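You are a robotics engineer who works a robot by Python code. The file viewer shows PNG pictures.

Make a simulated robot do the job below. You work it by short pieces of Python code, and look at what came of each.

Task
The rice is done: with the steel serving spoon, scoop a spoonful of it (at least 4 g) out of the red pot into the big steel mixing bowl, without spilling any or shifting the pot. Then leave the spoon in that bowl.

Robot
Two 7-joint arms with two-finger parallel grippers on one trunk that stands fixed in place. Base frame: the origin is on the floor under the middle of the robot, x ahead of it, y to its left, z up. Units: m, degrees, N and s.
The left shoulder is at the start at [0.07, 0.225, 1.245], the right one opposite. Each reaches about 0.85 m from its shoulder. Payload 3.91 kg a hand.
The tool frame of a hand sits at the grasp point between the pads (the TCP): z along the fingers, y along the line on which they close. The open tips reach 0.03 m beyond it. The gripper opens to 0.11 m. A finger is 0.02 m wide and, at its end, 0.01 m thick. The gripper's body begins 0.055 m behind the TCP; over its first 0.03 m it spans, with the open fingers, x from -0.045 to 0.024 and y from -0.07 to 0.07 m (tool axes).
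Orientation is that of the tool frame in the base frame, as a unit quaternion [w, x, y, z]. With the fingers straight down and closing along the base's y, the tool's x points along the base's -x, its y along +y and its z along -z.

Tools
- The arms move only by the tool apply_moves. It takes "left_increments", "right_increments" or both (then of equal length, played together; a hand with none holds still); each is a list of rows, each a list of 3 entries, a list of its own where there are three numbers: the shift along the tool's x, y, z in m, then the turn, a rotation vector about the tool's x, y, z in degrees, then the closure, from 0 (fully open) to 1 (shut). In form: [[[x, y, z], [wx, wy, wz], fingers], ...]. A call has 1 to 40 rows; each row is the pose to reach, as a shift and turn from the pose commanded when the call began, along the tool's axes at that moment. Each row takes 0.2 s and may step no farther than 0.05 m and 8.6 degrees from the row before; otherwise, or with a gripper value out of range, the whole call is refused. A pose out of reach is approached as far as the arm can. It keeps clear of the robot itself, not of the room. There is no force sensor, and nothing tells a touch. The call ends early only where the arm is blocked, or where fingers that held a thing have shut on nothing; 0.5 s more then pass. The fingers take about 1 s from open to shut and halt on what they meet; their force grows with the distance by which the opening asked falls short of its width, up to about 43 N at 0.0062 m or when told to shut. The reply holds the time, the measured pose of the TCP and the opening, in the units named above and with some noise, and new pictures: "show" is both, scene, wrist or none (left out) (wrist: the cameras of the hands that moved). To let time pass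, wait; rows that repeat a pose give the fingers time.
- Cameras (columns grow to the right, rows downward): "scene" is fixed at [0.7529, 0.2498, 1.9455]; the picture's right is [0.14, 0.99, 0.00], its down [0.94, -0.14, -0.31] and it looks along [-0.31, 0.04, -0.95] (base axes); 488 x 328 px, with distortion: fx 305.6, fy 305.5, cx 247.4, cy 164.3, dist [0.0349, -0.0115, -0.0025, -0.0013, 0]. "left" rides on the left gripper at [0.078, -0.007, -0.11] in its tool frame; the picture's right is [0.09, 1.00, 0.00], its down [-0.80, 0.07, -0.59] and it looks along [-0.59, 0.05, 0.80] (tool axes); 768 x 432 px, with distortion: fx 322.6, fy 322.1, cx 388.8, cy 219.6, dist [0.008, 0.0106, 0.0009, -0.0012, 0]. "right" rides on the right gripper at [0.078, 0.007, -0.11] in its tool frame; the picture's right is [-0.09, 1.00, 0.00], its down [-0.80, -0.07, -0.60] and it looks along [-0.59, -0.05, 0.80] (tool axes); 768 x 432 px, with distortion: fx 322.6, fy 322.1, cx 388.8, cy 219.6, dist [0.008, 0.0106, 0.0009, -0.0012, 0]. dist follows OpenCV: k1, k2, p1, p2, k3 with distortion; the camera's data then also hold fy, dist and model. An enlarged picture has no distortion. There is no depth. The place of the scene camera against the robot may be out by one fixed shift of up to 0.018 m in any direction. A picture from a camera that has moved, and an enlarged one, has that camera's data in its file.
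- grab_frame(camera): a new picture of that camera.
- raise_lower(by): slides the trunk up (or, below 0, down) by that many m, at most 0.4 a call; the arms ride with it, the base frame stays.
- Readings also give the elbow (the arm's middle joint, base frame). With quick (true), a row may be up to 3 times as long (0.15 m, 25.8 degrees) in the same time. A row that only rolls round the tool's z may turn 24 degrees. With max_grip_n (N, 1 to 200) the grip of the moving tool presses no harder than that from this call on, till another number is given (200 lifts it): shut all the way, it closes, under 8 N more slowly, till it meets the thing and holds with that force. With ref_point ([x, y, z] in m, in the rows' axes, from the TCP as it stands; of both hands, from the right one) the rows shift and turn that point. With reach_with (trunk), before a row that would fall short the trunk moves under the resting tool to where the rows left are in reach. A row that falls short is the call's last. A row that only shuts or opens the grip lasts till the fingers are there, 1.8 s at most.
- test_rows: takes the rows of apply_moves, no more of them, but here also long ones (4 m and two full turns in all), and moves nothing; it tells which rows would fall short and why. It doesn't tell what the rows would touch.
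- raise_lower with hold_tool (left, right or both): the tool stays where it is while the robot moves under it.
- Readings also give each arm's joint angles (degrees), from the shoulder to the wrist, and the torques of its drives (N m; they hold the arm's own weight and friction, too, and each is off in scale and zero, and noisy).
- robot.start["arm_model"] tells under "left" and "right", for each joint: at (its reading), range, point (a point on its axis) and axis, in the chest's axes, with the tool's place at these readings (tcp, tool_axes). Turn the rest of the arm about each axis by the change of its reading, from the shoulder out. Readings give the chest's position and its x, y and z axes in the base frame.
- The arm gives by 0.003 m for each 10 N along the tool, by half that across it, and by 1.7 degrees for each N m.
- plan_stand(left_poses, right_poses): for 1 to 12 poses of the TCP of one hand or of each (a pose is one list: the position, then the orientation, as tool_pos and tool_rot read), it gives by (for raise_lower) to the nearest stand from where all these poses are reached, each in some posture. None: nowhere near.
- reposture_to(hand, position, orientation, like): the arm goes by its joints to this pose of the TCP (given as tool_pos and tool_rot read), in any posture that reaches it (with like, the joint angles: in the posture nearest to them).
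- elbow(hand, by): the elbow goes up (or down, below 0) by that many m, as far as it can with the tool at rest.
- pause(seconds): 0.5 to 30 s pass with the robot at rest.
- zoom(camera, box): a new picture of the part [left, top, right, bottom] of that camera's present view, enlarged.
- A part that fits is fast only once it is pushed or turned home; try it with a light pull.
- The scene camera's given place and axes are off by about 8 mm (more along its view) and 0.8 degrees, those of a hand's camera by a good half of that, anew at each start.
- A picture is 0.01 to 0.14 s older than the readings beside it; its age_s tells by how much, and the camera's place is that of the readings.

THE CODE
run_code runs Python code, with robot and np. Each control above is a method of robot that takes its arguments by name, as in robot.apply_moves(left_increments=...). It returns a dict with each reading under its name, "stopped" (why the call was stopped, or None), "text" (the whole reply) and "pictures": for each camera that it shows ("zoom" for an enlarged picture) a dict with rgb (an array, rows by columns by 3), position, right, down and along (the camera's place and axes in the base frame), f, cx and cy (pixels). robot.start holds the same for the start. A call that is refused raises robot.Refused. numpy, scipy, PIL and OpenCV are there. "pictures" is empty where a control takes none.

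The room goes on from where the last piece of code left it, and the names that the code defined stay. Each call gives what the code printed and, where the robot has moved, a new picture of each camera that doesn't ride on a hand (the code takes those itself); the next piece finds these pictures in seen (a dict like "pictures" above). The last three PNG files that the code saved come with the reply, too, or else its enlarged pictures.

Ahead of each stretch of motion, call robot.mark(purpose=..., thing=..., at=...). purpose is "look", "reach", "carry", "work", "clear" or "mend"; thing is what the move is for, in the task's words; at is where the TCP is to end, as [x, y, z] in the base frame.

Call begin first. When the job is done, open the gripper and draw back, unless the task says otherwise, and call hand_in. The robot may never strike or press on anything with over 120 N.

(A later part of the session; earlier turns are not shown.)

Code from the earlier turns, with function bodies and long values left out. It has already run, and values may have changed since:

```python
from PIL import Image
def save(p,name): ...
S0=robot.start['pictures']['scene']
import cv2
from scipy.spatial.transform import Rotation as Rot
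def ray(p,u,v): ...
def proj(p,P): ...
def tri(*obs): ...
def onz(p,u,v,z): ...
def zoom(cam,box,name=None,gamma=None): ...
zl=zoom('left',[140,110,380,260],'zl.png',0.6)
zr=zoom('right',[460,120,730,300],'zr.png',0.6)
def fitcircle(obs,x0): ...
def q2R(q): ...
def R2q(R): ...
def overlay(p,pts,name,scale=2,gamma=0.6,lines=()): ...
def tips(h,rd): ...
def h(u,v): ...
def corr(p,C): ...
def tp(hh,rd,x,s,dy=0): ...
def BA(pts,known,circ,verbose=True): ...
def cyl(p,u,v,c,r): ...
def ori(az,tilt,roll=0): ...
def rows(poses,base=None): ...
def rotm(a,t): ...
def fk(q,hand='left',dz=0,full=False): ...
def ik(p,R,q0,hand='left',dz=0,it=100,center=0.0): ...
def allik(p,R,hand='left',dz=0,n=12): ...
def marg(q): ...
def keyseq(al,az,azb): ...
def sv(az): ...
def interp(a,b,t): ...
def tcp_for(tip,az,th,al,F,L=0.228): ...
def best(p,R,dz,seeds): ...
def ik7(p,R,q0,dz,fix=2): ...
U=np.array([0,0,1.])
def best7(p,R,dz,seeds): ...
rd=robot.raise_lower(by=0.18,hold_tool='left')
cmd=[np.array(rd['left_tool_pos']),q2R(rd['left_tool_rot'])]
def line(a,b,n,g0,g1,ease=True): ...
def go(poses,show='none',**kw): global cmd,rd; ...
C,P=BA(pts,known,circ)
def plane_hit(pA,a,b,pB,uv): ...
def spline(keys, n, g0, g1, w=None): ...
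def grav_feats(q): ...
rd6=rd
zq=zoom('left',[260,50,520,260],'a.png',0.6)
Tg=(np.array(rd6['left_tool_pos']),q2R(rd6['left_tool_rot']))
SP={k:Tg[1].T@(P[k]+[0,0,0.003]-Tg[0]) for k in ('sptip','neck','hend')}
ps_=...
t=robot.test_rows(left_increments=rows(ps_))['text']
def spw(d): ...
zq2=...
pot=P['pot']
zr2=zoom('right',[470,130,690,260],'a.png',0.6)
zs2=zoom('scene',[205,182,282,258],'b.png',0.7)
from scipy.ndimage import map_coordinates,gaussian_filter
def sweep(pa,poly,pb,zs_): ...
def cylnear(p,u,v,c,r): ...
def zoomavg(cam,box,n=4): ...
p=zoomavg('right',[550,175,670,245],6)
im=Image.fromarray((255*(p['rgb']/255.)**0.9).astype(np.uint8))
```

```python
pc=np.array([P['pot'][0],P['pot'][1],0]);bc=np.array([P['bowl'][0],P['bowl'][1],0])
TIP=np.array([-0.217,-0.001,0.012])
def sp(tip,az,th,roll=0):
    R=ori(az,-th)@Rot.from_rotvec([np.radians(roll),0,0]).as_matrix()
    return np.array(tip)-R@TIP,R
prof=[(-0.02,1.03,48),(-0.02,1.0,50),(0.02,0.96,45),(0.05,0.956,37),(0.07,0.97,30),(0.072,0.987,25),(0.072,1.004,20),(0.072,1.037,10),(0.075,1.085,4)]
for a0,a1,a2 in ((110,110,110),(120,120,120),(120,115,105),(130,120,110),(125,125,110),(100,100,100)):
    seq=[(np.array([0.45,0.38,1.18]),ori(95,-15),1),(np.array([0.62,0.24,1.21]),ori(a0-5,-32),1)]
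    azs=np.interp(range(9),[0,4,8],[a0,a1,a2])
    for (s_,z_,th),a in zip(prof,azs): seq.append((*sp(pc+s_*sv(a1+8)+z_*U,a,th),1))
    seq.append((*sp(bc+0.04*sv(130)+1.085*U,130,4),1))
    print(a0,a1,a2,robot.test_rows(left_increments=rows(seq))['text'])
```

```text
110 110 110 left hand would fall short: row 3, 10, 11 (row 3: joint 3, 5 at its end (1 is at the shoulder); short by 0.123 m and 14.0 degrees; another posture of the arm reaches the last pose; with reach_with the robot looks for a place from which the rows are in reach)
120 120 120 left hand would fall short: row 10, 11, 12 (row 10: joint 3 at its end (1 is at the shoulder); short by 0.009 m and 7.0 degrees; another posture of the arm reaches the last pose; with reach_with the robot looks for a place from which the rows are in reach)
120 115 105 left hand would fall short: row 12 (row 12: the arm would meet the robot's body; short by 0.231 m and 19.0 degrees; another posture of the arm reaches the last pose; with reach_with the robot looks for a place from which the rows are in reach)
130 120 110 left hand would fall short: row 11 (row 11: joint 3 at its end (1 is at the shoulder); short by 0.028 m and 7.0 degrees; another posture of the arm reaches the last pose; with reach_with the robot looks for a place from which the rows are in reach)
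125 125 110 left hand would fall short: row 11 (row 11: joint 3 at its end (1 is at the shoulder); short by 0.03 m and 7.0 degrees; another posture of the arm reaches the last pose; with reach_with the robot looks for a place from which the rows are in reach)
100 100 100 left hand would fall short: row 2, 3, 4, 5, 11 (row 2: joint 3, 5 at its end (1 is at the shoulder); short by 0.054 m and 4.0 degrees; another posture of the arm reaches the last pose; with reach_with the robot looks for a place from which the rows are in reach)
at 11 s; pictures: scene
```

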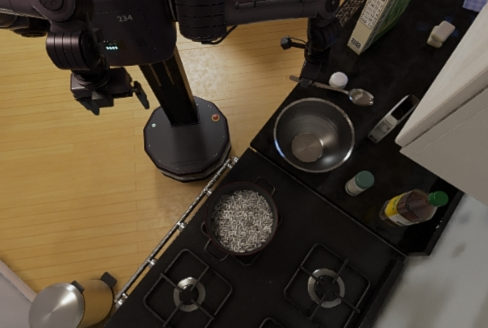

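```python
def manifold(p,R,dz,j3s=range(140,19,-15)):
    out=[];q=None
    for j3 in j3s:
        b=None
        for q0 in ([q.copy()] if q is not None else [])+[np.array([70,0,j3,60,60,-50,0.]),np.array([100,0,j3,60,60,10,0.])]:
            q0[2]=j3; qq,e=ik7(p,R,q0,dz)
            if e<1e-3 and (b is None or marg(qq).min()>marg(b).min()+.1): b=qq
        q=b; out.append(b)
    return out
def showm(o): return ' '.join('   .   ' if q is None else '%4d(%d)'%(marg(q).min(),marg(q).argmin()+1) for q in o)
for dz in (0.04,0.12,0.195):
  for a in (110,120):
    print('dz',dz,'az',a)
    for s_,z_,th in [prof[i] for i in (0,2,4,6,7,8)]+[(0.075,1.08,12)]:
        o=manifold(*sp(pc+s_*sv(a+10)+z_*U,a,th),dz); print('  ',th,'\t',showm(o))
    print('   mid \t',showm(manifold(*sp((pc+bc)/2+0.05*sv(130)+1.085*U,a+5,6),dz)))
    print('   bowl\t',showm(manifold(*sp(bc+0.03*sv(130)+1.085*U,130,6),dz)))
```

```text
dz 0.04 az 110
   48 	   -2(5)   -4(5)   -5(5)   -6(5)   -6(5)   -5(5)   -4(5)   -2(5)    .   
   45 	    1(5)   -3(5)   -6(5)   -9(5)  -11(5)  -12(5)  -12(5)  -12(5)   -9(5)
   30 	    7(3)    0(5)   -4(5)   -7(5)  -10(5)  -12(5)  -13(5)  -14(5)  -14(5)
   20 	    7(3)    0(5)   -4(5)   -5(5)   -6(5)   -6(5)   -6(5)   -5(5)   -4(5)
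   10 	    .       .       .       .       .       .       .       .       0(4)
   4 	    .       .       .       .       .       .       .       .       .   
   12 	    .       .       .       .       .       .       .       .      -4(4)
   mid 	    6(2)    1(2)   -5(5)  -13(5)  -20(5)  -27(5)  -35(5)  -45(5)  -59(5)
   bowl	    7(3)   15(2)    0(5)  -10(5)  -20(5)  -30(5)  -40(5)  -54(5)  -76(5)
dz 0.04 az 120
   48 	    5(5)    1(5)    0(5)    0(5)    0(5)    0(5)    3(5)    8(2)    .   
   45 	    7(3)    3(5)    0(5)   -3(5)   -4(5)   -5(5)   -4(5)    0(5)    .   
   30 	    7(3)    5(5)    0(5)   -2(5)   -5(5)   -6(5)   -7(5)   -6(5)   -3(5)
   20 	    7(3)    .       .       .       .      -2(4)    2(5)    2(5)    5(5)
   10 	    .       .       .       .       .       .       .       .      -5(4)
   4 	    .       .       .       .       .       .       .       .       .   
   12 	    .       .       .       .       .       .       .       .      -7(4)
   mid 	    7(3)    4(5)   -5(5)  -12(5)  -18(5)  -23(5)  -29(5)  -34(5)  -40(5)
   bowl	    7(3)   15(2)    0(5)  -10(5)  -20(5)  -30(5)  -40(5)  -54(5)  -76(5)
dz 0.12 az 110
   48 	    2(5)    0(5)   -2(5)   -3(5)   -2(5)   -2(5)    0(5)    8(2)    .   
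   45 	    6(5)    1(5)    0(5)   -2(5)   -2(5)   -1(5)    1(5)    8(2)    .   
   30 	    7(3)    6(5)    2(5)    0(5)   -1(5)   -2(5)   -1(5)    0(5)   10(2)
   20 	    7(3)    7(5)    3(5)    1(5)    0(5)    1(5)    1(5)    3(5)    7(5)
   10 	    .       .       .       .       .       .       .      -1(4)    8(2)
   4 	    .       .       .       .       .       .       .       .      -8(4)
   12 	    .       .       .       .       .       .       .       1(4)    4(5)
   mid 	    5(2)    0(2)   -3(2)   -6(5)  -13(5)  -20(5)  -27(5)  -36(5)  -49(5)
   bowl	    7(3)   14(2)    4(5)   -6(5)  -15(5)  -24(5)  -35(5)  -49(5)  -75(5)
dz 0.12 az 120
   48 	    7(3)    6(5)    4(5)    3(5)    4(5)    6(5)    5(2)    .       .   
   45 	    7(3)    8(5)    5(5)    4(5)    4(5)    6(2)    5(2)    .       .   
   30 	    7(3)   11(5)    7(5)    4(5)    3(5)    3(5)    5(5)    7(2)    .   
   20 	    7(3)    9(5)    .       .      -3(4)    8(4)    9(5)    8(2)    8(2)
   10 	    .       .       .       .       .       .       .       .       4(4)
   4 	    .       .       .       .       .       .       .       .       .   
   12 	    .       .       .       .       .       .       .       .       6(4)
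   mid 	    7(3)    6(2)    1(5)   -5(5)  -11(5)  -16(5)  -21(5)  -26(5)  -33(5)
   bowl	    7(3)   14(2)    4(5)   -6(5)  -15(5)  -24(5)  -35(5)  -49(5)  -75(5)
dz 0.195 az 110
   48 	    7(3)    4(5)    4(5)    4(5)    5(5)    8(5)    6(2)    .       .   
   45 	    7(3)    8(5)    7(5)    8(5)   10(5)   10(2)    6(2)    .       .   
   30 	    7(3)   12(5)    9(5)    8(5)    9(5)    9(2)    7(2)    7(2)    .   
   20 	    7(3)    .       .       .       .       9(4)    9(2)    7(2)    8(2)
   10 	    .       .       .       .       .       .       .       .       8(2)
   4 	    .       .       .       .       .       .       .       .      -5(4)
   12 	    .       .       .       .       .       .       .       7(4)    7(2)
   mid 	    5(2)    0(2)   -2(2)   -3(2)   -6(5)  -12(5)  -17(5)  -24(5)  -33(5)
   bowl	    7(3)   15(2)    8(5)   -1(5)   -9(5)  -17(5)  -27(5)  -38(5)  -61(5)
dz 0.195 az 120
   48 	    7(3)   11(5)   10(5)   11(2)    8(2)    5(2)    3(2)    .       .   
   45 	    7(3)   14(5)   13(5)   11(2)    8(2)    5(2)    3(2)    .       .   
   30 	    7(3)   15(2)   13(2)   11(2)    9(2)    7(2)    6(2)    6(2)    .   
   20 	    .       .       .       .       .       .      11(4)    8(2)    9(2)
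   10 	    .       .       .       .       .       .       .       .       1(4)
   4 	    .       .       .       .       .       .       .       .       .   
   12 	    .       .       .       .       .       .       .       .      10(2)
   mid 	    7(3)    7(2)    5(2)    1(5)   -3(5)   -7(5)  -11(5)  -14(5)  -17(5)
   bowl	    7(3)   15(2)    8(5)   -1(5)   -9(5)  -17(5)  -27(5)  -38(5)  -61(5)
at 11 s; pictures: none, as the robot has not moved
```

```python
for dz in (0.04,0.12,0.19):
  print('dz',dz)
  for s_,z_,th in [prof[i] for i in (0,2,4,6,7,8)]+[(0.15,1.085,5),(0.25,1.085,5),(0.36,1.085,5)]:
    o=[]
    for a in (50,65,80,95,110,125):
        cen=pc+(s_-0.04)*sv(125)
        q,e=ik7(*sp(cen+0.04*sv(a)+z_*U,a,th),[100,0,138,60,60,10,-50.],dz)
        o.append('%4d %4d %4d |'%(q[1],q[3],q[4]) if e<1e-3 else '      .        |')
    print('  ',s_,th,'\t',' '.join(o))
```

```text
dz 0.04
   -0.02 48 	       .        |       .        |       .        |       .        |       .        |   -4   36   75 |
   0.02 45 	       .        |       .        |       .        |       .        |    0   34   83 |   -6   47   72 |
   0.07 30 	   -7   52  101 |   -8   49   97 |   -7   46   91 |   -7   44   85 |   -6   41   78 |   -6   39   70 |
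   0.072 20 	  -20   73   86 |  -19   65   86 |  -16   56   84 |  -12   45   81 |   -6   28   79 |       .        |
   0.072 10 	  -31   85   76 |  -28   74   77 |  -24   61   77 |  -16   42   78 |       .        |       .        |
   0.075 4 	  -36   90   74 |  -33   78   75 |  -27   62   76 |  -16   37   81 |       .        |       .        |
   0.15 5 	  -32  103   69 |  -31   93   71 |  -28   81   72 |  -22   67   73 |  -13   47   76 |       .        |
   0.25 5 	  -23  116   54 |  -24  109   60 |  -23   99   63 |  -19   88   65 |  -14   74   65 |   -6   59   68 |
   0.36 5 	   -4  124   27 |   -9  119   39 |  -11  111   46 |  -10  101   51 |   -6   90   53 |   -1   78   55 |
dz 0.12
   -0.02 48 	       .        |       .        |       .        |       .        |    3   13   81 |   -6   40   70 |
   0.02 45 	       .        |       .        |       .        |       .        |    0   31   78 |   -5   44   68 |
   0.07 30 	   -8   51   93 |   -8   48   90 |   -7   45   85 |   -7   42   79 |   -6   39   72 |   -5   37   65 |
   0.072 20 	  -20   73   79 |  -19   65   79 |  -17   56   77 |  -13   45   74 |   -7   30   71 |       .        |
   0.072 10 	  -31   84   69 |  -29   74   69 |  -25   61   69 |  -17   44   69 |       .        |       .        |
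   0.075 4 	  -38   91   66 |  -35   79   67 |  -29   64   67 |  -20   44   70 |       .        |       .        |
   0.15 5 	  -33  103   63 |  -33   94   65 |  -29   82   65 |  -23   69   65 |  -15   51   66 |       .        |
   0.25 5 	  -23  116   53 |  -25  108   57 |  -24   99   59 |  -20   88   59 |  -15   75   60 |   -7   61   61 |
   0.36 5 	   -3  122   32 |   -9  118   41 |  -11  110   47 |  -10  101   50 |   -7   90   51 |   -1   77   52 |
dz 0.19
   -0.02 48 	       .        |       .        |       .        |       .        |       .        |   -5   37   66 |
   0.02 45 	       .        |       .        |       .        |       .        |    4   14   74 |   -3   36   63 |
   0.07 30 	   -6   44   88 |   -5   40   85 |   -5   36   81 |   -4   32   75 |   -3   29   68 |   -2   26   61 |
   0.072 20 	  -19   68   73 |  -18   60   73 |  -15   51   71 |  -11   38   69 |   -1   11   68 |       .        |
   0.072 10 	  -30   80   63 |  -28   70   63 |  -23   57   63 |  -16   38   64 |       .        |       .        |
   0.075 4 	  -37   88   60 |  -34   77   61 |  -28   62   61 |  -19   41   63 |       .        |       .        |
   0.15 5 	  -33  100   59 |  -32   91   60 |  -28   80   59 |  -23   66   59 |  -14   48   61 |       .        |
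   0.25 5 	  -23  112   52 |  -25  105   55 |  -23   96   56 |  -20   85   56 |  -14   72   56 |   -7   57   57 |
   0.36 5 	   -2  118   38 |   -8  113   44 |  -11  106   48 |  -10   97   49 |   -6   86   50 |   -1   74   51 |
at 11 s; pictures: none, as the robot has not moved
```

```python
rd=robot.raise_lower(by=0.08); print(rd['text']); rd8=rd
cmd=[cmd[0]+[0,0,0.08],cmd[1]]
def scoop_pose(s_,z_,th,a,lat=0.022,a_line=None):
    al_=a if a_line is None else a_line
    cen=pc+(s_-0.04)*sv(al_)+lat*sv(al_+90)
    return sp(cen+0.04*sv(a)+z_*U,a,th)
for a0,a1,a2,lat in ((120,120,120,.022),(115,115,115,.022),(120,115,110,.022),(125,120,110,.022),(125,120,115,.025),(125,115,105,.015)):
    seq=[(np.array([0.45,0.38,1.22]),ori(95,-15),1),(np.array([0.62,0.22,1.22]),ori(a0-5,-32),1)]
    azs=np.interp(range(9),[0,4,8],[a0,a1,a2])
    for (s_,z_,th),a in zip(prof,azs): seq.append((*scoop_pose(s_,z_,th,a,lat,a1),1))
    seq.append((*sp(bc+0.04*sv(130)+1.085*U,130,4),1))
    seq.append((*sp(bc+0.0*sv(150)+0.96*U,150,50),1))
    print(a0,a1,a2,lat,robot.test_rows(left_increments=rows(seq))['text'])
```

```text
clock: 12.9
left_tool_pos: [0.2685, 0.5195, 1.2166]
left_tool_rot: [-0.014, -0.523, 0.852, -0.009]
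left_opening: 0.0159
left_joint angles: [128.7, -1.2, 93.8, 117.3, 68.9, 33.8, -147.7]
left_joint torques: [10.81, -4.95, -6.67, -4.91, 0.16, 0.03, 0.1]
left_elbow: [0.3062, 0.2389, 1.5518]
right_tool_pos: [0.3765, 0.0073, 1.3747]
right_tool_rot: [-0.001, 0.0, 1.0, 0.0]
right_opening: 0.1102
right_joint angles: [146.4, 11.0, -102.4, 97.1, -83.6, 54.6, 172.9]
right_joint torques: [12.26, 3.53, 4.54, -5.64, -0.04, 0.12, 0.06]
right_elbow: [0.2411, -0.2626, 1.6095]
trunk travel left (down, up): [-0.861, 0.079]
chest position: [0.0048, 0.0019, 1.3663]
chest axes: [[1.0, 0.0, -0.0036], [0.0, 1.0, -0.0016], [0.0036, 0.0016, 1.0]]
120 120 120 0.022 left hand would fall short: row 11, 12 (row 11: joint 3 at its end (1 is at the shoulder); short by 0.024 m and 7.0 degrees; another posture of the arm reaches the last pose; with reach_with the robot looks for a place from which the rows are in reach)
115 115 115 0.022 left hand would fall short: row 11, 12 (row 11: joint 3 at its end (1 is at the shoulder); short by 0.017 m and 4.0 degrees; another posture of the arm reaches the last pose; with reach_with the robot looks for a place from which the rows are in reach)
120 115 110 0.022 left hand would fall short: row 12 (row 12: the arm would meet the other arm; short by 0.275 m and 17.0 degrees; another posture of the arm reaches the last pose; with reach_with the robot looks for a place from which the rows are in reach)
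125 120 110 0.022 left hand would fall short: row 12, 13 (row 12: the arm would meet the other arm; short by 0.281 m and 18.0 degrees; another posture of the arm reaches the last pose; with reach_with the robot looks for a place from which the rows are in reach)
125 120 115 0.025 left hand would fall short: row 11, 12 (row 11: joint 3 at its end (1 is at the shoulder); short by 0.014 m and 3.0 degrees; another posture of the arm reaches the last pose; with reach_with the robot looks for a place from which the rows are in reach)
125 115 105 0.015 left hand would fall short: row 12, 13 (row 12: the arm would meet the other arm; short by 0.289 m and 23.0 degrees; another posture of the arm reaches the last pose; with reach_with the robot looks for a place from which the rows are in reach)
at 13 s; pictures: scene
```

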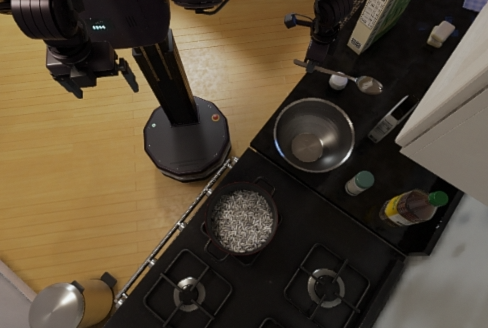

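```python
dz=0.122
c0=pc+0.032*sv(115)+0.022*sv(205); print(c0)
for f_,z_,th in [(0,1.004,20),(0,1.037,14),(0,1.08,14),(0,1.08,10),(0,1.08,6),(0.1,1.08,10),(0.25,1.08,8),(0.5,1.08,8),(0.75,1.08,8),(1,1.08,8)]:
    o=[]
    for a in (100,107,114,121,128,135,145):
        cen=c0+(bc-c0)*f_
        q,e=ik7(*sp(cen+0.04*sv(a)+z_*U,a,th),[100,0,143,60,60,10,-50.],dz)
        o.append('%4d %4d %4d |'%(q[1],q[3],q[4]) if e<1e-3 else '      .        |')
    print('  ',f_,th,'\t',' '.join(o))
for a2,thx in ((110,10),(112,12),(107,8)):
    seq=[(np.array([0.45,0.38,1.22]),ori(95,-15),1),(np.array([0.62,0.22,1.22]),ori(115,-32),1)]
    pr2=prof[:7]+[(0.072,1.037,max(13,thx)),(0.072,1.08,thx)]
    for (s_,z_,th),a in zip(pr2,np.interp(range(9),[0,4,8],[120,115,a2])): seq.append((*scoop_pose(s_,z_,th,a,.022,115),1))
    for f_,a in [(0.1,a2+5),(0.25,122),(0.5,132),(0.75,140),(1,145)]:
        seq.append((*sp(c0+(bc-c0)*f_+0.04*sv(a)+1.08*U,a,thx),1))
    seq.append((*sp(bc+0.0*sv(150)+0.96*U,150,50),1))
    print(a2,thx,robot.test_rows(left_increments=rows(seq))['text'])
```

```text
[0.6173571 0.2820125 0.       ]
   0 20 	  -14   52   68 |  -13   47   66 |  -10   42   64 |   -8   36   63 |   -6   29   62 |   -2   19   62 |       .        |
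   0 14 	  -17   50   67 |  -14   43   66 |  -10   33   66 |       .        |       .        |       .        |       .        |
   0 14 	  -17   50   71 |  -14   43   70 |  -10   32   71 |       .        |       .        |       .        |       .        |
   0 10 	  -18   49   68 |  -14   38   69 |       .        |       .        |       .        |       .        |       .        |
   0 6 	  -19   46   66 |  -13   32   69 |       .        |       .        |       .        |       .        |       .        |
   0.1 10 	  -20   60   66 |  -17   53   66 |  -13   45   66 |   -9   34   68 |       .        |       .        |       .        |
   0.25 8 	  -22   73   62 |  -19   67   61 |  -16   60   61 |  -12   53   61 |   -9   46   62 |   -4   36   64 |       .        |
   0.5 8 	  -19   89   57 |  -17   84   57 |  -15   79   56 |  -12   74   56 |   -9   68   55 |   -6   63   55 |   -2   55   55 |
   0.75 8 	  -13  101   51 |  -11   96   51 |   -9   91   50 |   -7   87   50 |   -5   82   50 |   -2   77   49 |    0   70   49 |
   1 8 	   -2  109   40 |   -2  104   41 |    0  100   41 |    0   95   42 |    2   91   42 |    4   86   42 |    7   79   42 |
110 10 every row is in reach
112 12 every row is in reach
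107 8 every row is in reach
at 13 s; pictures: scene
```

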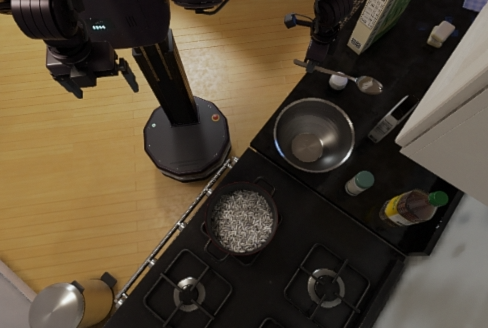

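```python
zr8=zoom('scene',[300,50,390,110]); zr8['cam']='s'
from scipy.interpolate import PchipInterpolator
def tippath(keys,n,w=None,ease=0.5):
    # keys: tip x,y,z,az,th,roll
    X=np.array(keys,float)
    d=np.linalg.norm(np.diff(X,axis=0)*[1,1,1,.004,.004,.002],axis=1) if w is None else np.array(w,float)
    u=np.concatenate([[0],np.cumsum(d)]);u/=u[-1];f=PchipInterpolator(u,X);out=[]
    for i in range(1,n+1):
        t=i/n;t=(1-ease)*t+ease*(3*t*t-2*t**3);x=f(t);out.append((*sp(x[:3],*x[3:]),1))
    return out
LAT=0.026
def sk(s_,z_,th,a,roll=0): return [*(pc+(s_-0.04)*sv(115)+LAT*sv(205)+0.04*sv(a)+z_*U),a,th,roll]
k0=[*(cmd[0]+cmd[1]@TIP),63,2,0]
kA=sk(-0.025,1.02,50,120)
ps_=tippath([k0,[0.47,0.52,1.16,95,16,0],[0.58,0.335,1.11,114,32,0],[0.63,0.25,1.07,119,44,0],kA],22)
def steps(ps):
    a=[tuple(cmd)]+[p[:2] for p in ps]
    return max(np.linalg.norm(b[0]-c[0]) for b,c in zip(a,a[1:])).round(3),max(np.degrees(Rot.from_matrix(b[1].T@c[1]).magnitude()) for b,c in zip(a,a[1:])).round(1)
print(steps(ps_))
for p,R,g in ps_[10:]:
    t=p+R@TIP; print(t.round(3),np.linalg.norm((t-pc)[:2]).round(3))
scoop=[kA,sk(-0.018,0.995,50,119),sk(0.02,0.96,45,117),sk(0.05,0.956,37,116),sk(0.068,0.972,30,115),sk(0.07,0.989,25,113),sk(0.07,1.006,20,112),sk(0.07,1.037,13,110),sk(0.07,1.08,9,109)]
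t=robot.test_rows(left_increments=rows(ps_+[(*sp(k[:3],*k[3:]),1) for k in scoop[1:]]))['text'];print(t)
if t.startswith('every') and steps(ps_)[0]<0.05:
    robot.mark(purpose='carry',thing='steel serving spoon',at=ps_[-1][0].tolist())
    go(ps_); rd9=rd
    za9=zoom('scene',[195,170,295,265]); za9['cam']='s'; overlay(corr(za9,C),spw(rd),'a.png')
    zb9=zoom('right',[440,110,700,260]); zb9['cam']='r'; overlay(corr(zb9,C),spw(rd),'b.png')
    L9=robot.grab_frame(camera='left')['pictures']['left'];L9['cam']='l'; overlay(L9,[],'c.png',scale=1)
```

```text
(np.float64(0.038), np.float64(4.5))
[0.505 0.459 1.146] 0.244
[0.523 0.429 1.138] 0.21
[0.541 0.399 1.13 ] 0.175
[0.559 0.371 1.122] 0.142
[0.575 0.343 1.113] 0.111
[0.591 0.317 1.104] 0.081
[0.608 0.291 1.094] 0.051
[0.622 0.268 1.084] 0.03
[0.63  0.252 1.072] 0.024
[0.632 0.24  1.056] 0.029
[0.634 0.232 1.037] 0.034
[0.635 0.227 1.02 ] 0.039
every row is in reach
clock: 18.2
left_tool_pos: [0.6967, 0.1113, 1.1963]
left_tool_rot: [0.208, 0.784, -0.457, 0.364]
left_opening: 0.0159
left_joint angles: [114.2, -11.7, 143.5, 60.1, 72.1, -4.3, -15.0]
left_joint torques: [21.09, -0.17, -3.07, -6.21, 0.72, -0.88, 0.18]
left_elbow: [0.3459, 0.1736, 1.4727]
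left joints allow a turn about the tool's z of: [110.0, -180.0]
trunk travel left (down, up): [-0.861, 0.079]
chest position: [0.0069, 0.0013, 1.3658] 
stopped None err [-0.0023 -0.0024  0.0024] [ 0.54 -0.12 -0.3 ]
at 18 s; pictures: scene, a.png, b.png, c.png
```

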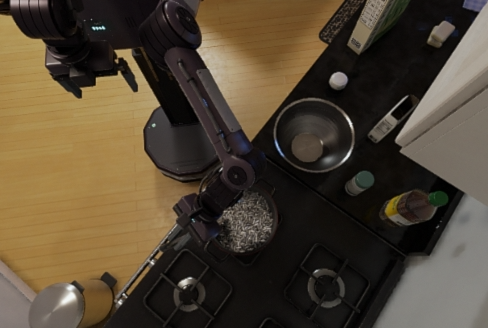

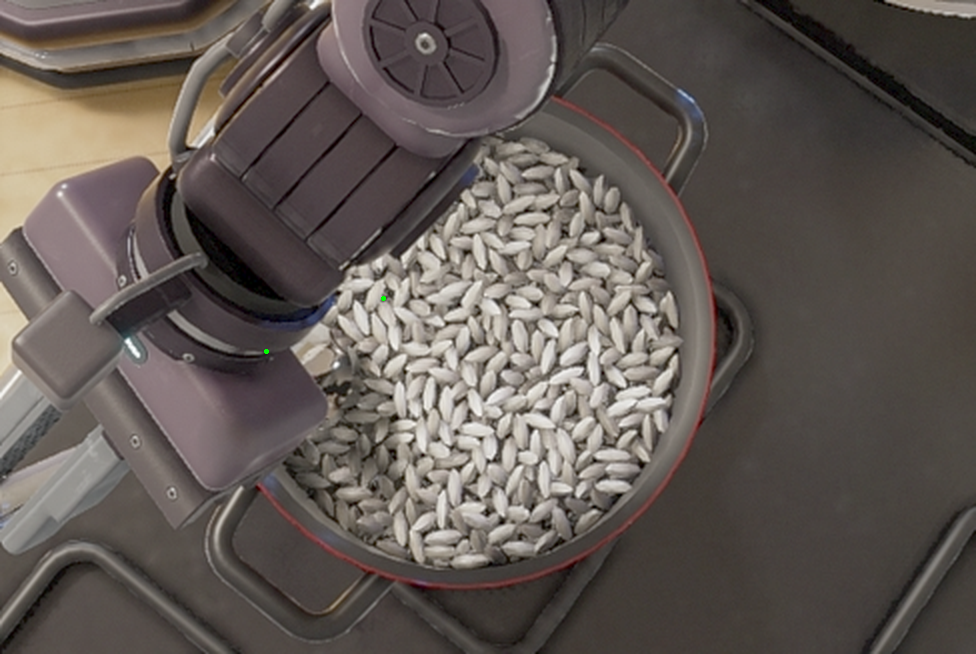

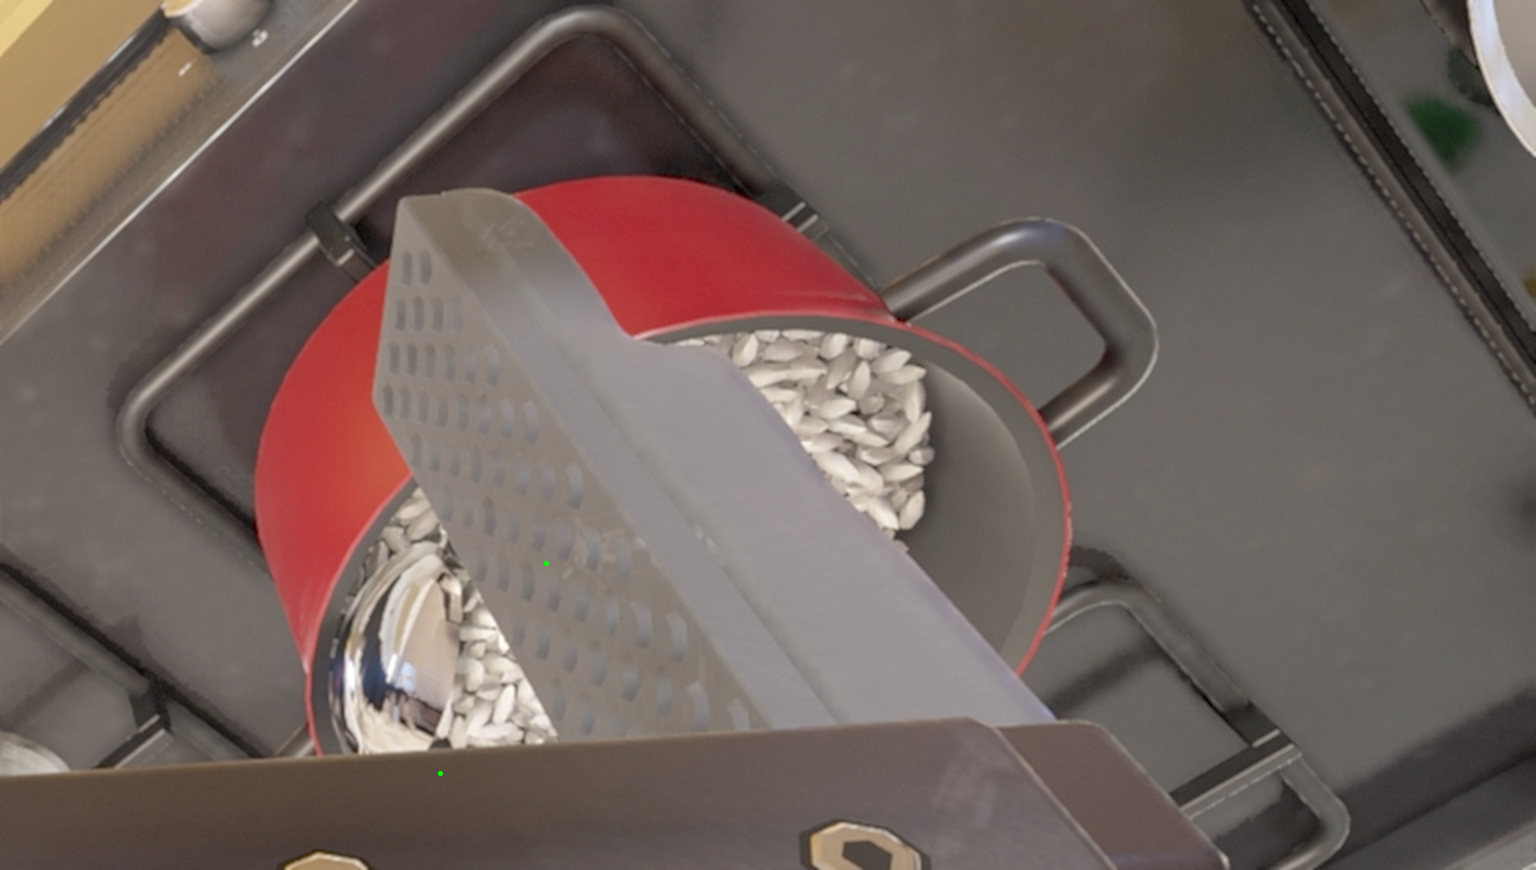

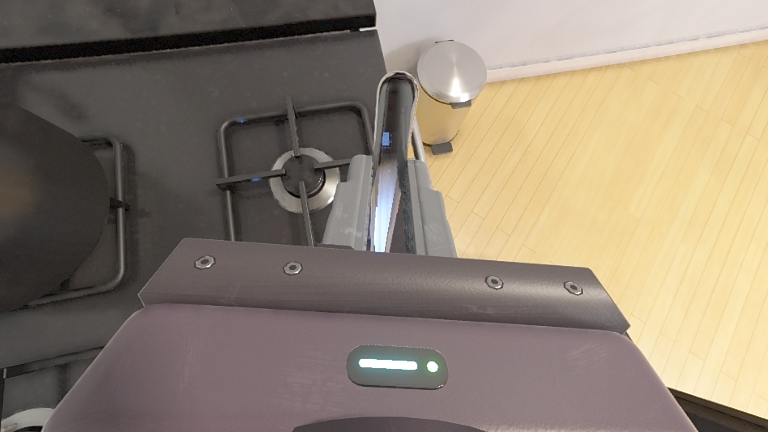

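```python
def spoon_lines(d,dth=0,dzr=0.014):
    Pp=np.array(d['left_tool_pos']);R=q2R(d['left_tool_rot']);a=np.linspace(0,2*np.pi,40)
    rim=np.stack([-0.176+0.041*np.cos(a),0.027*np.sin(a)-0.001,dzr+0*a],1)
    b=np.linspace(0,np.pi,20); keel=np.stack([-0.176+0.041*np.cos(b),0*b,dzr+(0.0305-dzr)*np.sin(b)],1)
    hd=np.array([[-0.135,0,0.013],[-0.11,0,0.010],[0.05,0,0.028]])
    piv=np.array([0.005,0,0.025]);Rr=Rot.from_rotvec([0,np.radians(dth),0]).as_matrix()
    return [Pp+((x-piv)@Rr.T+piv)@R.T for x in (rim,keel,hd)]
overlay(corr(zb9,C),[],'a.png',lines=spoon_lines(rd9))
overlay(corr(zr8,C),spw(rd8),'b.png',lines=spoon_lines(rd8))
zq3=zoom('left',[260,50,520,260])
Image.fromarray(np.concatenate([p['rgb'][:,300:480] for p in (zq,zq2,zq3)],1)).resize((1080,870),Image.LANCZOS).save('c.png')
```

```text
at 18 s; pictures: a.png, b.png, c.png
```

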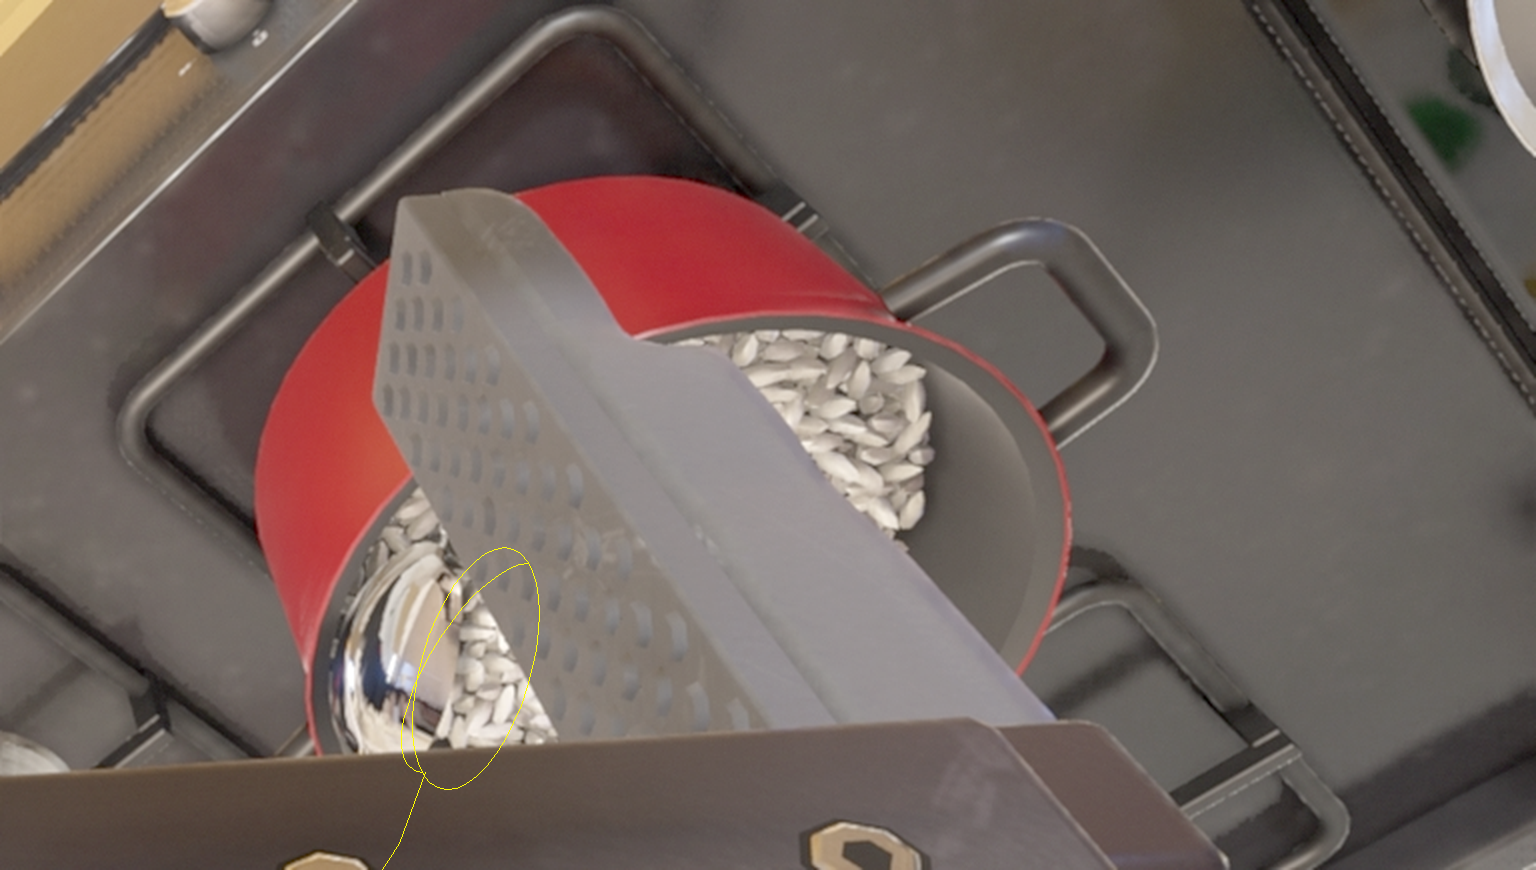

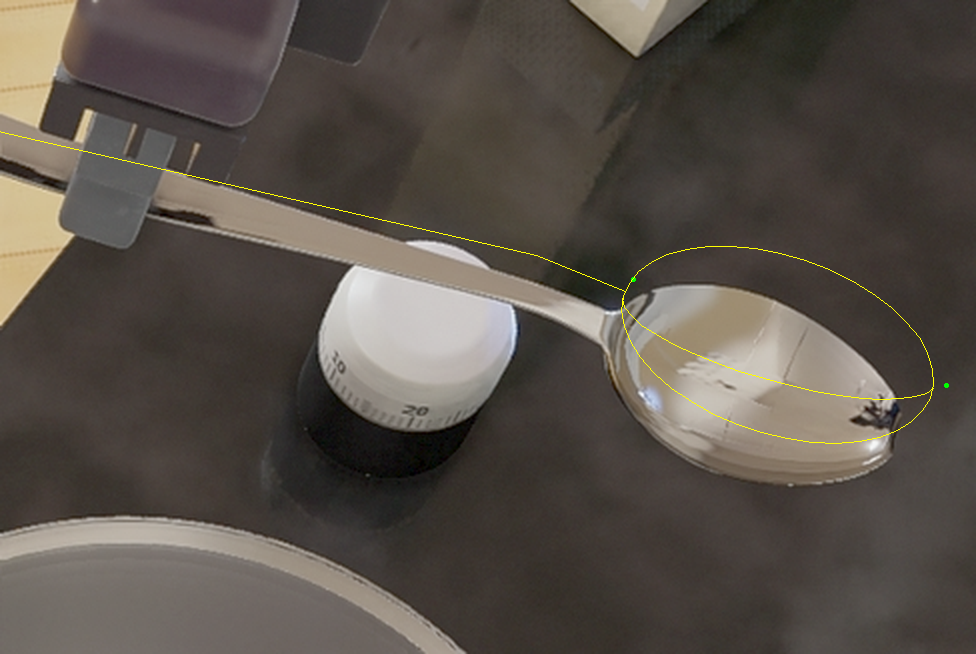

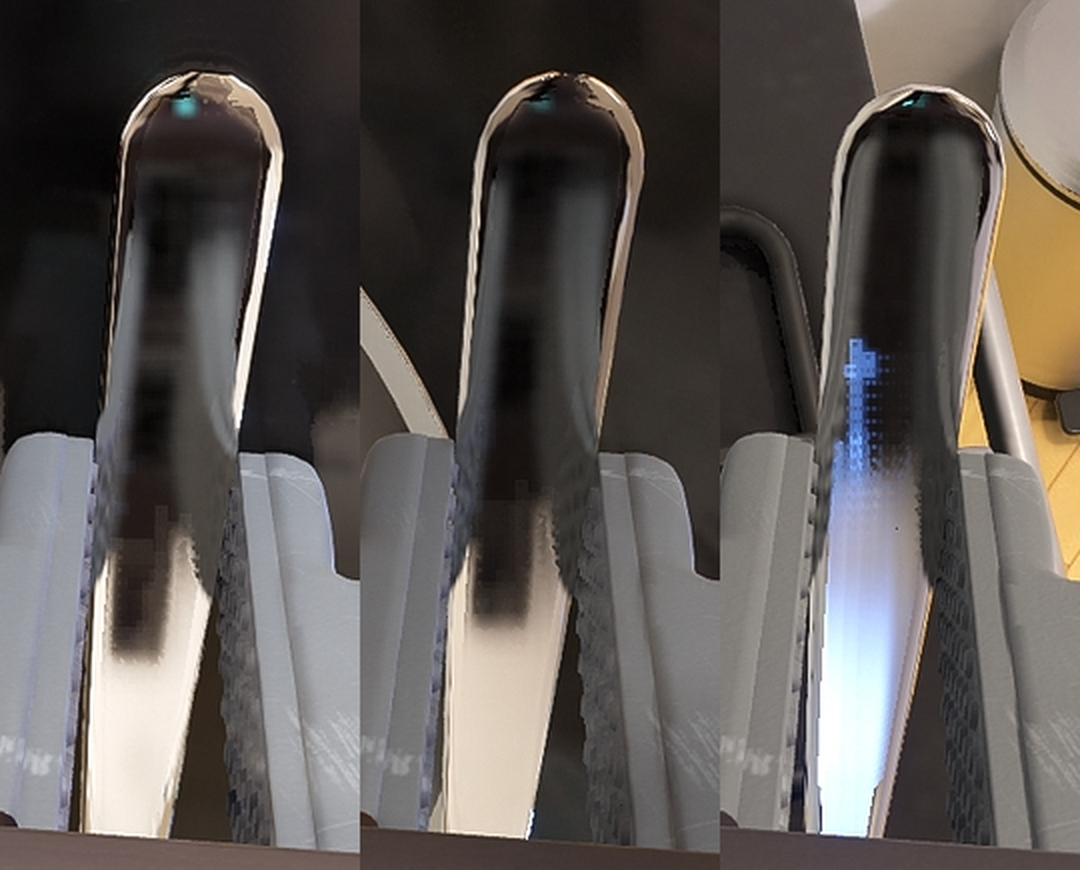

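```python
PIV=np.array([0.005,0,0.025])
def drp(x,dth): return (np.array(x)-PIV)@Rot.from_rotvec([0,np.radians(dth),0]).as_matrix().T+PIV
for dth in (0,2,4,6,8,10,15,20,-5,-10):
    print(dth,proj(corr(zq,C),Tg[0]+Tg[1]@drp(SP['hend'],dth)).round(1))
overlay(corr(zb9,C),[],'a.png',lines=spoon_lines(rd9,7))
overlay(corr(za9,C),tips('left',rd9),'b.png',lines=spoon_lines(rd9,7))
overlay(corr(zr8,C),tips('left',rd8),'c.png',lines=spoon_lines(rd8,3))
```

```text
0 [[406.5  43. ]]
2 [[406.8  44.4]]
4 [[407.   46.1]]
6 [[407.2  48.1]]
8 [[407.4  50.5]]
10 [[407.6  53.2]]
15 [[407.8  61.5]]
20 [[407.8  72. ]]
-5 [[405.7  40.9]]
-10 [[404.8  40.7]]
at 18 s; pictures: a.png, b.png, c.png
```

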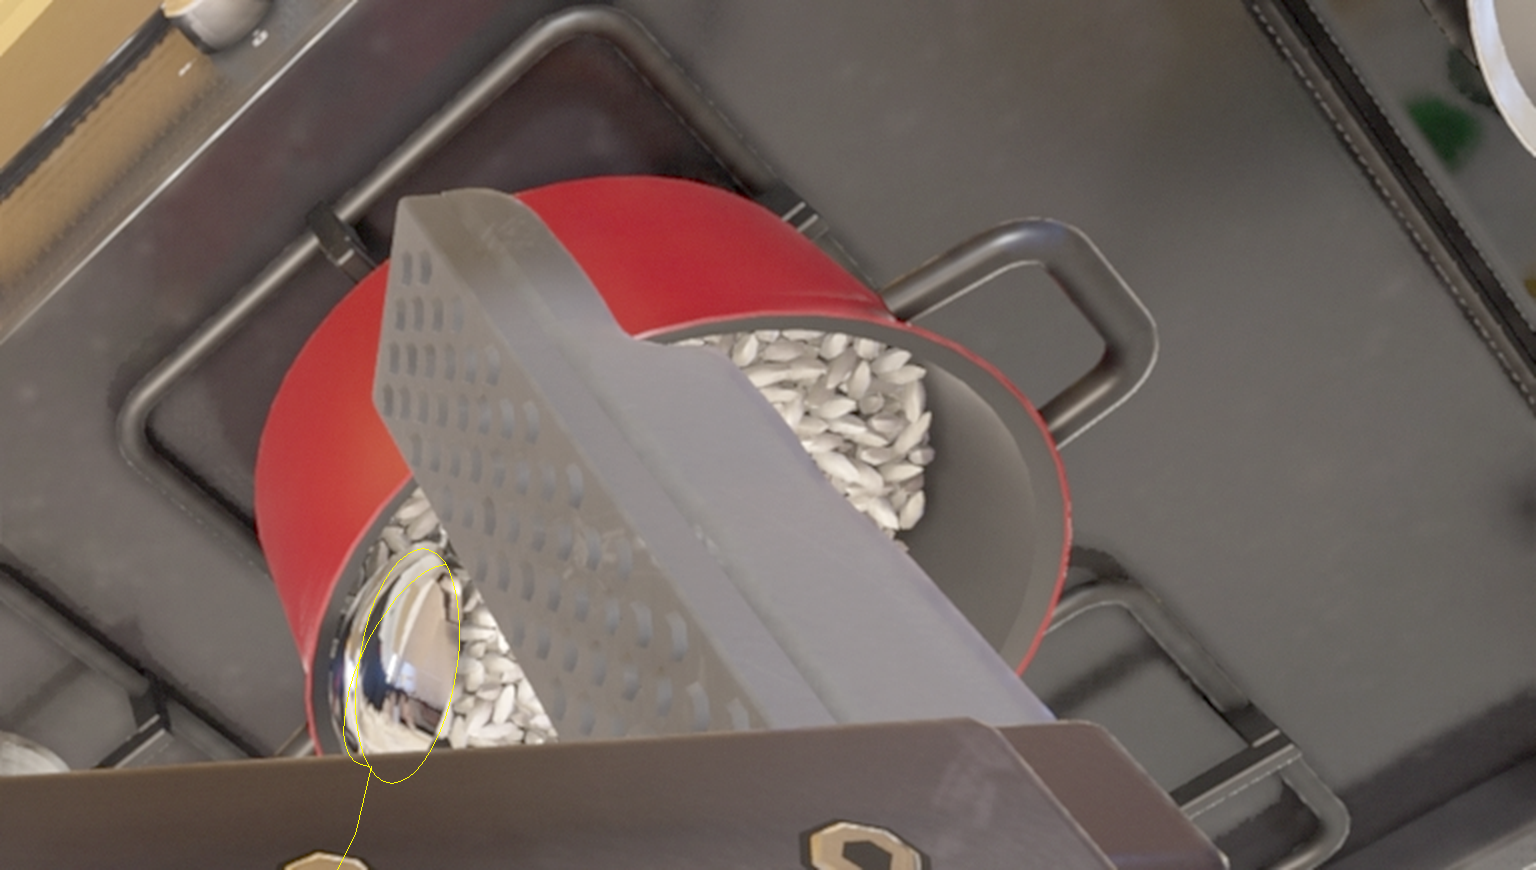

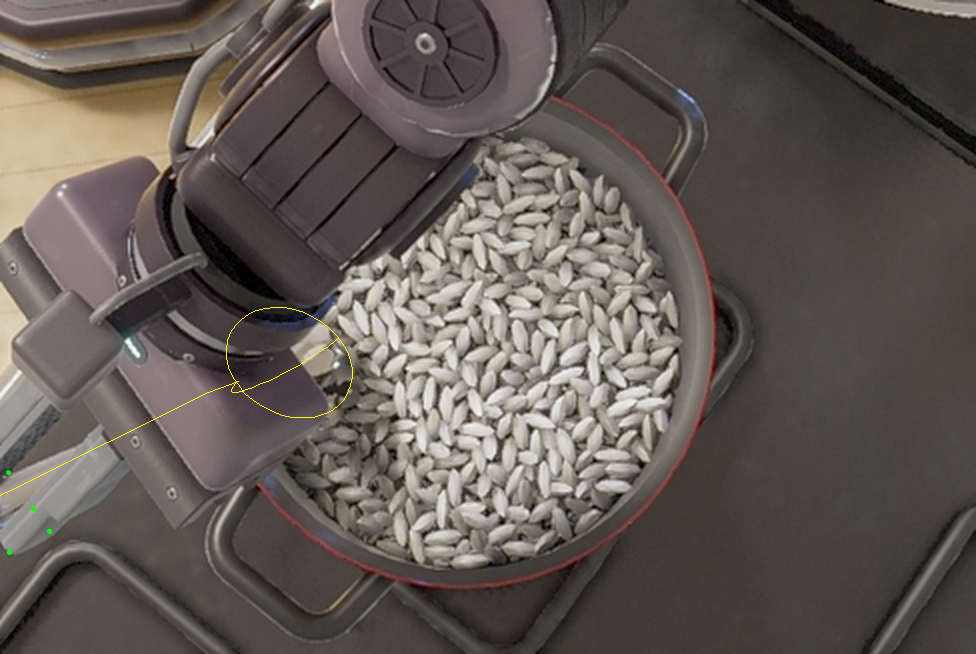

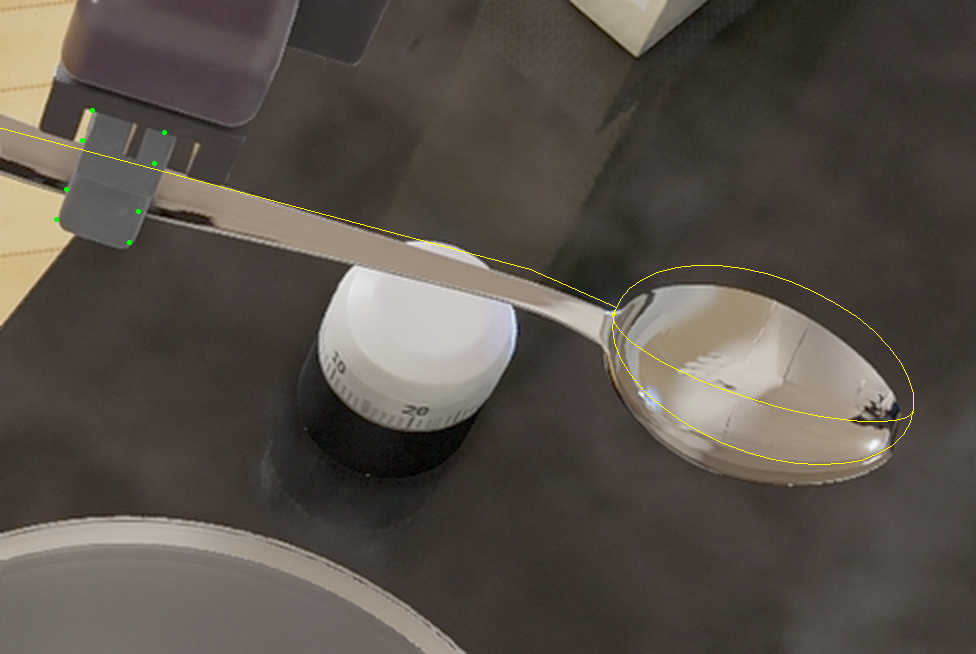

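```python
def sp(tip,az,th,roll=0,d=0):
    Rs=ori(az,-th)@Rot.from_rotvec([np.radians(roll),0,0]).as_matrix()
    R=Rs@Rot.from_rotvec([0,-np.radians(d),0]).as_matrix()
    return np.array(tip)-R@drp(TIP,d),R
def tippath(keys,n,w=None,ease=0.5):
    X=np.array(keys,float)
    d=np.linalg.norm(np.diff(X,axis=0)*[1,1,1,.003,.003,.002,0],axis=1) if w is None else np.array(w,float)
    u=np.concatenate([[0],np.cumsum(d)]);u/=u[-1];f=PchipInterpolator(u,X);out=[]
    for i in range(1,n+1):
        t=i/n;t=(1-ease)*t+ease*(3*t*t-2*t**3);x=f(t);out.append((*sp(x[:3],*x[3:]),1))
    return out
def sk(s_,z_,th,a,d,roll=0): return [*(pc+(s_-0.04)*sv(115)+LAT*sv(205)+0.04*sv(a)+z_*U),a,th,roll,d]
d0=7.5
k0=[*(cmd[0]+cmd[1]@drp(TIP,d0)),120,50+d0,0,d0]
print(np.round(k0,3),(np.array(k0[:3])-pc)@sv(115),np.abs(sp(k0[:3],*k0[3:])[1]-cmd[1]).max())
kB=sk(0.052,0.958,38,115,d0)
ps_=tippath([k0,sk(-0.028,0.992,55,119,d0),sk(0.018,0.962,46,117,d0),kB],12)
def clear(p,R,d):
    und=np.array([[x,y,0.0305-0.0165*min(1,(0.05-x)/0.16)] for x in np.linspace(-0.13,0.05,60) for y in(-.008,.008)])
    fin=np.array([[x,y,0.03] for x in(-.01,0,.01) for y in(-.018,0,.018)])
    X=p+np.concatenate([drp(und,d),fin])@R.T; r_=np.linalg.norm((X-pc)[:,:2],axis=1)
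    return np.hypot(np.maximum(0,np.maximum(0.099-r_,r_-0.108)),np.maximum(0,X[:,2]-1.0455)).min()
print(steps(ps_),[round(clear(p,R,d0),3) for p,R,g in ps_])
t=robot.test_rows(left_increments=rows(ps_))['text'];print(t)
def look(d):
    global zA,zB,zH
    zA=zoom('scene',[195,170,295,265]); zA['cam']='s'; overlay(corr(zA,C),tips('left',rd),'a.png',lines=spoon_lines(rd,d))
    zB=zoom('right',[440,110,700,260]); zB['cam']='r'; overlay(corr(zB,C),[],'b.png',lines=spoon_lines(rd,d))
    zH=zoom('left',[260,50,520,260])
    Image.fromarray(np.concatenate([p['rgb'][:,300:480] for p in (zq,zq3,zH)],1)).resize((1080,870),Image.LANCZOS).save('c.png')
if t.startswith('every'):
    robot.mark(purpose='work',thing='rice in the red pot',at=ps_[-1][0].tolist())
    go(ps_); rd10=rd; look(d0)
```

```text
[  0.646   0.208   1.001 120.     57.5     0.      7.5  ] -0.04747974977198586 2.220446049250313e-16
(np.float64(0.012), np.float64(2.2)) [np.float64(0.025), np.float64(0.022), np.float64(0.02), np.float64(0.021), np.float64(0.021), np.float64(0.019), np.float64(0.017), np.float64(0.016), np.float64(0.015), np.float64(0.014), np.float64(0.013), np.float64(0.012)]
every row is in reach
clock: 21.0
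left_tool_pos: [0.6728, 0.1456, 1.1057]
left_tool_rot: [0.139, 0.813, -0.519, 0.223]
left_opening: 0.0162
left_joint angles: [104.2, -15.2, 132.3, 54.3, 72.8, 3.3, -14.0]
left_joint torques: [20.14, 1.55, -5.12, -3.93, 0.07, -0.09, 0.04]
left_elbow: [0.3596, 0.1619, 1.425]
left joints allow a turn about the tool's z of: [170.0, -190.0]
trunk travel left (down, up): [-0.861, 0.079]
chest position: [0.0062, 0.0004, 1.3646] 
stopped None err [-0.0017 -0.002   0.0023] [ 0.15 -0.27 -0.02]
at 23 s; pictures: scene, a.png, b.png, c.png
```

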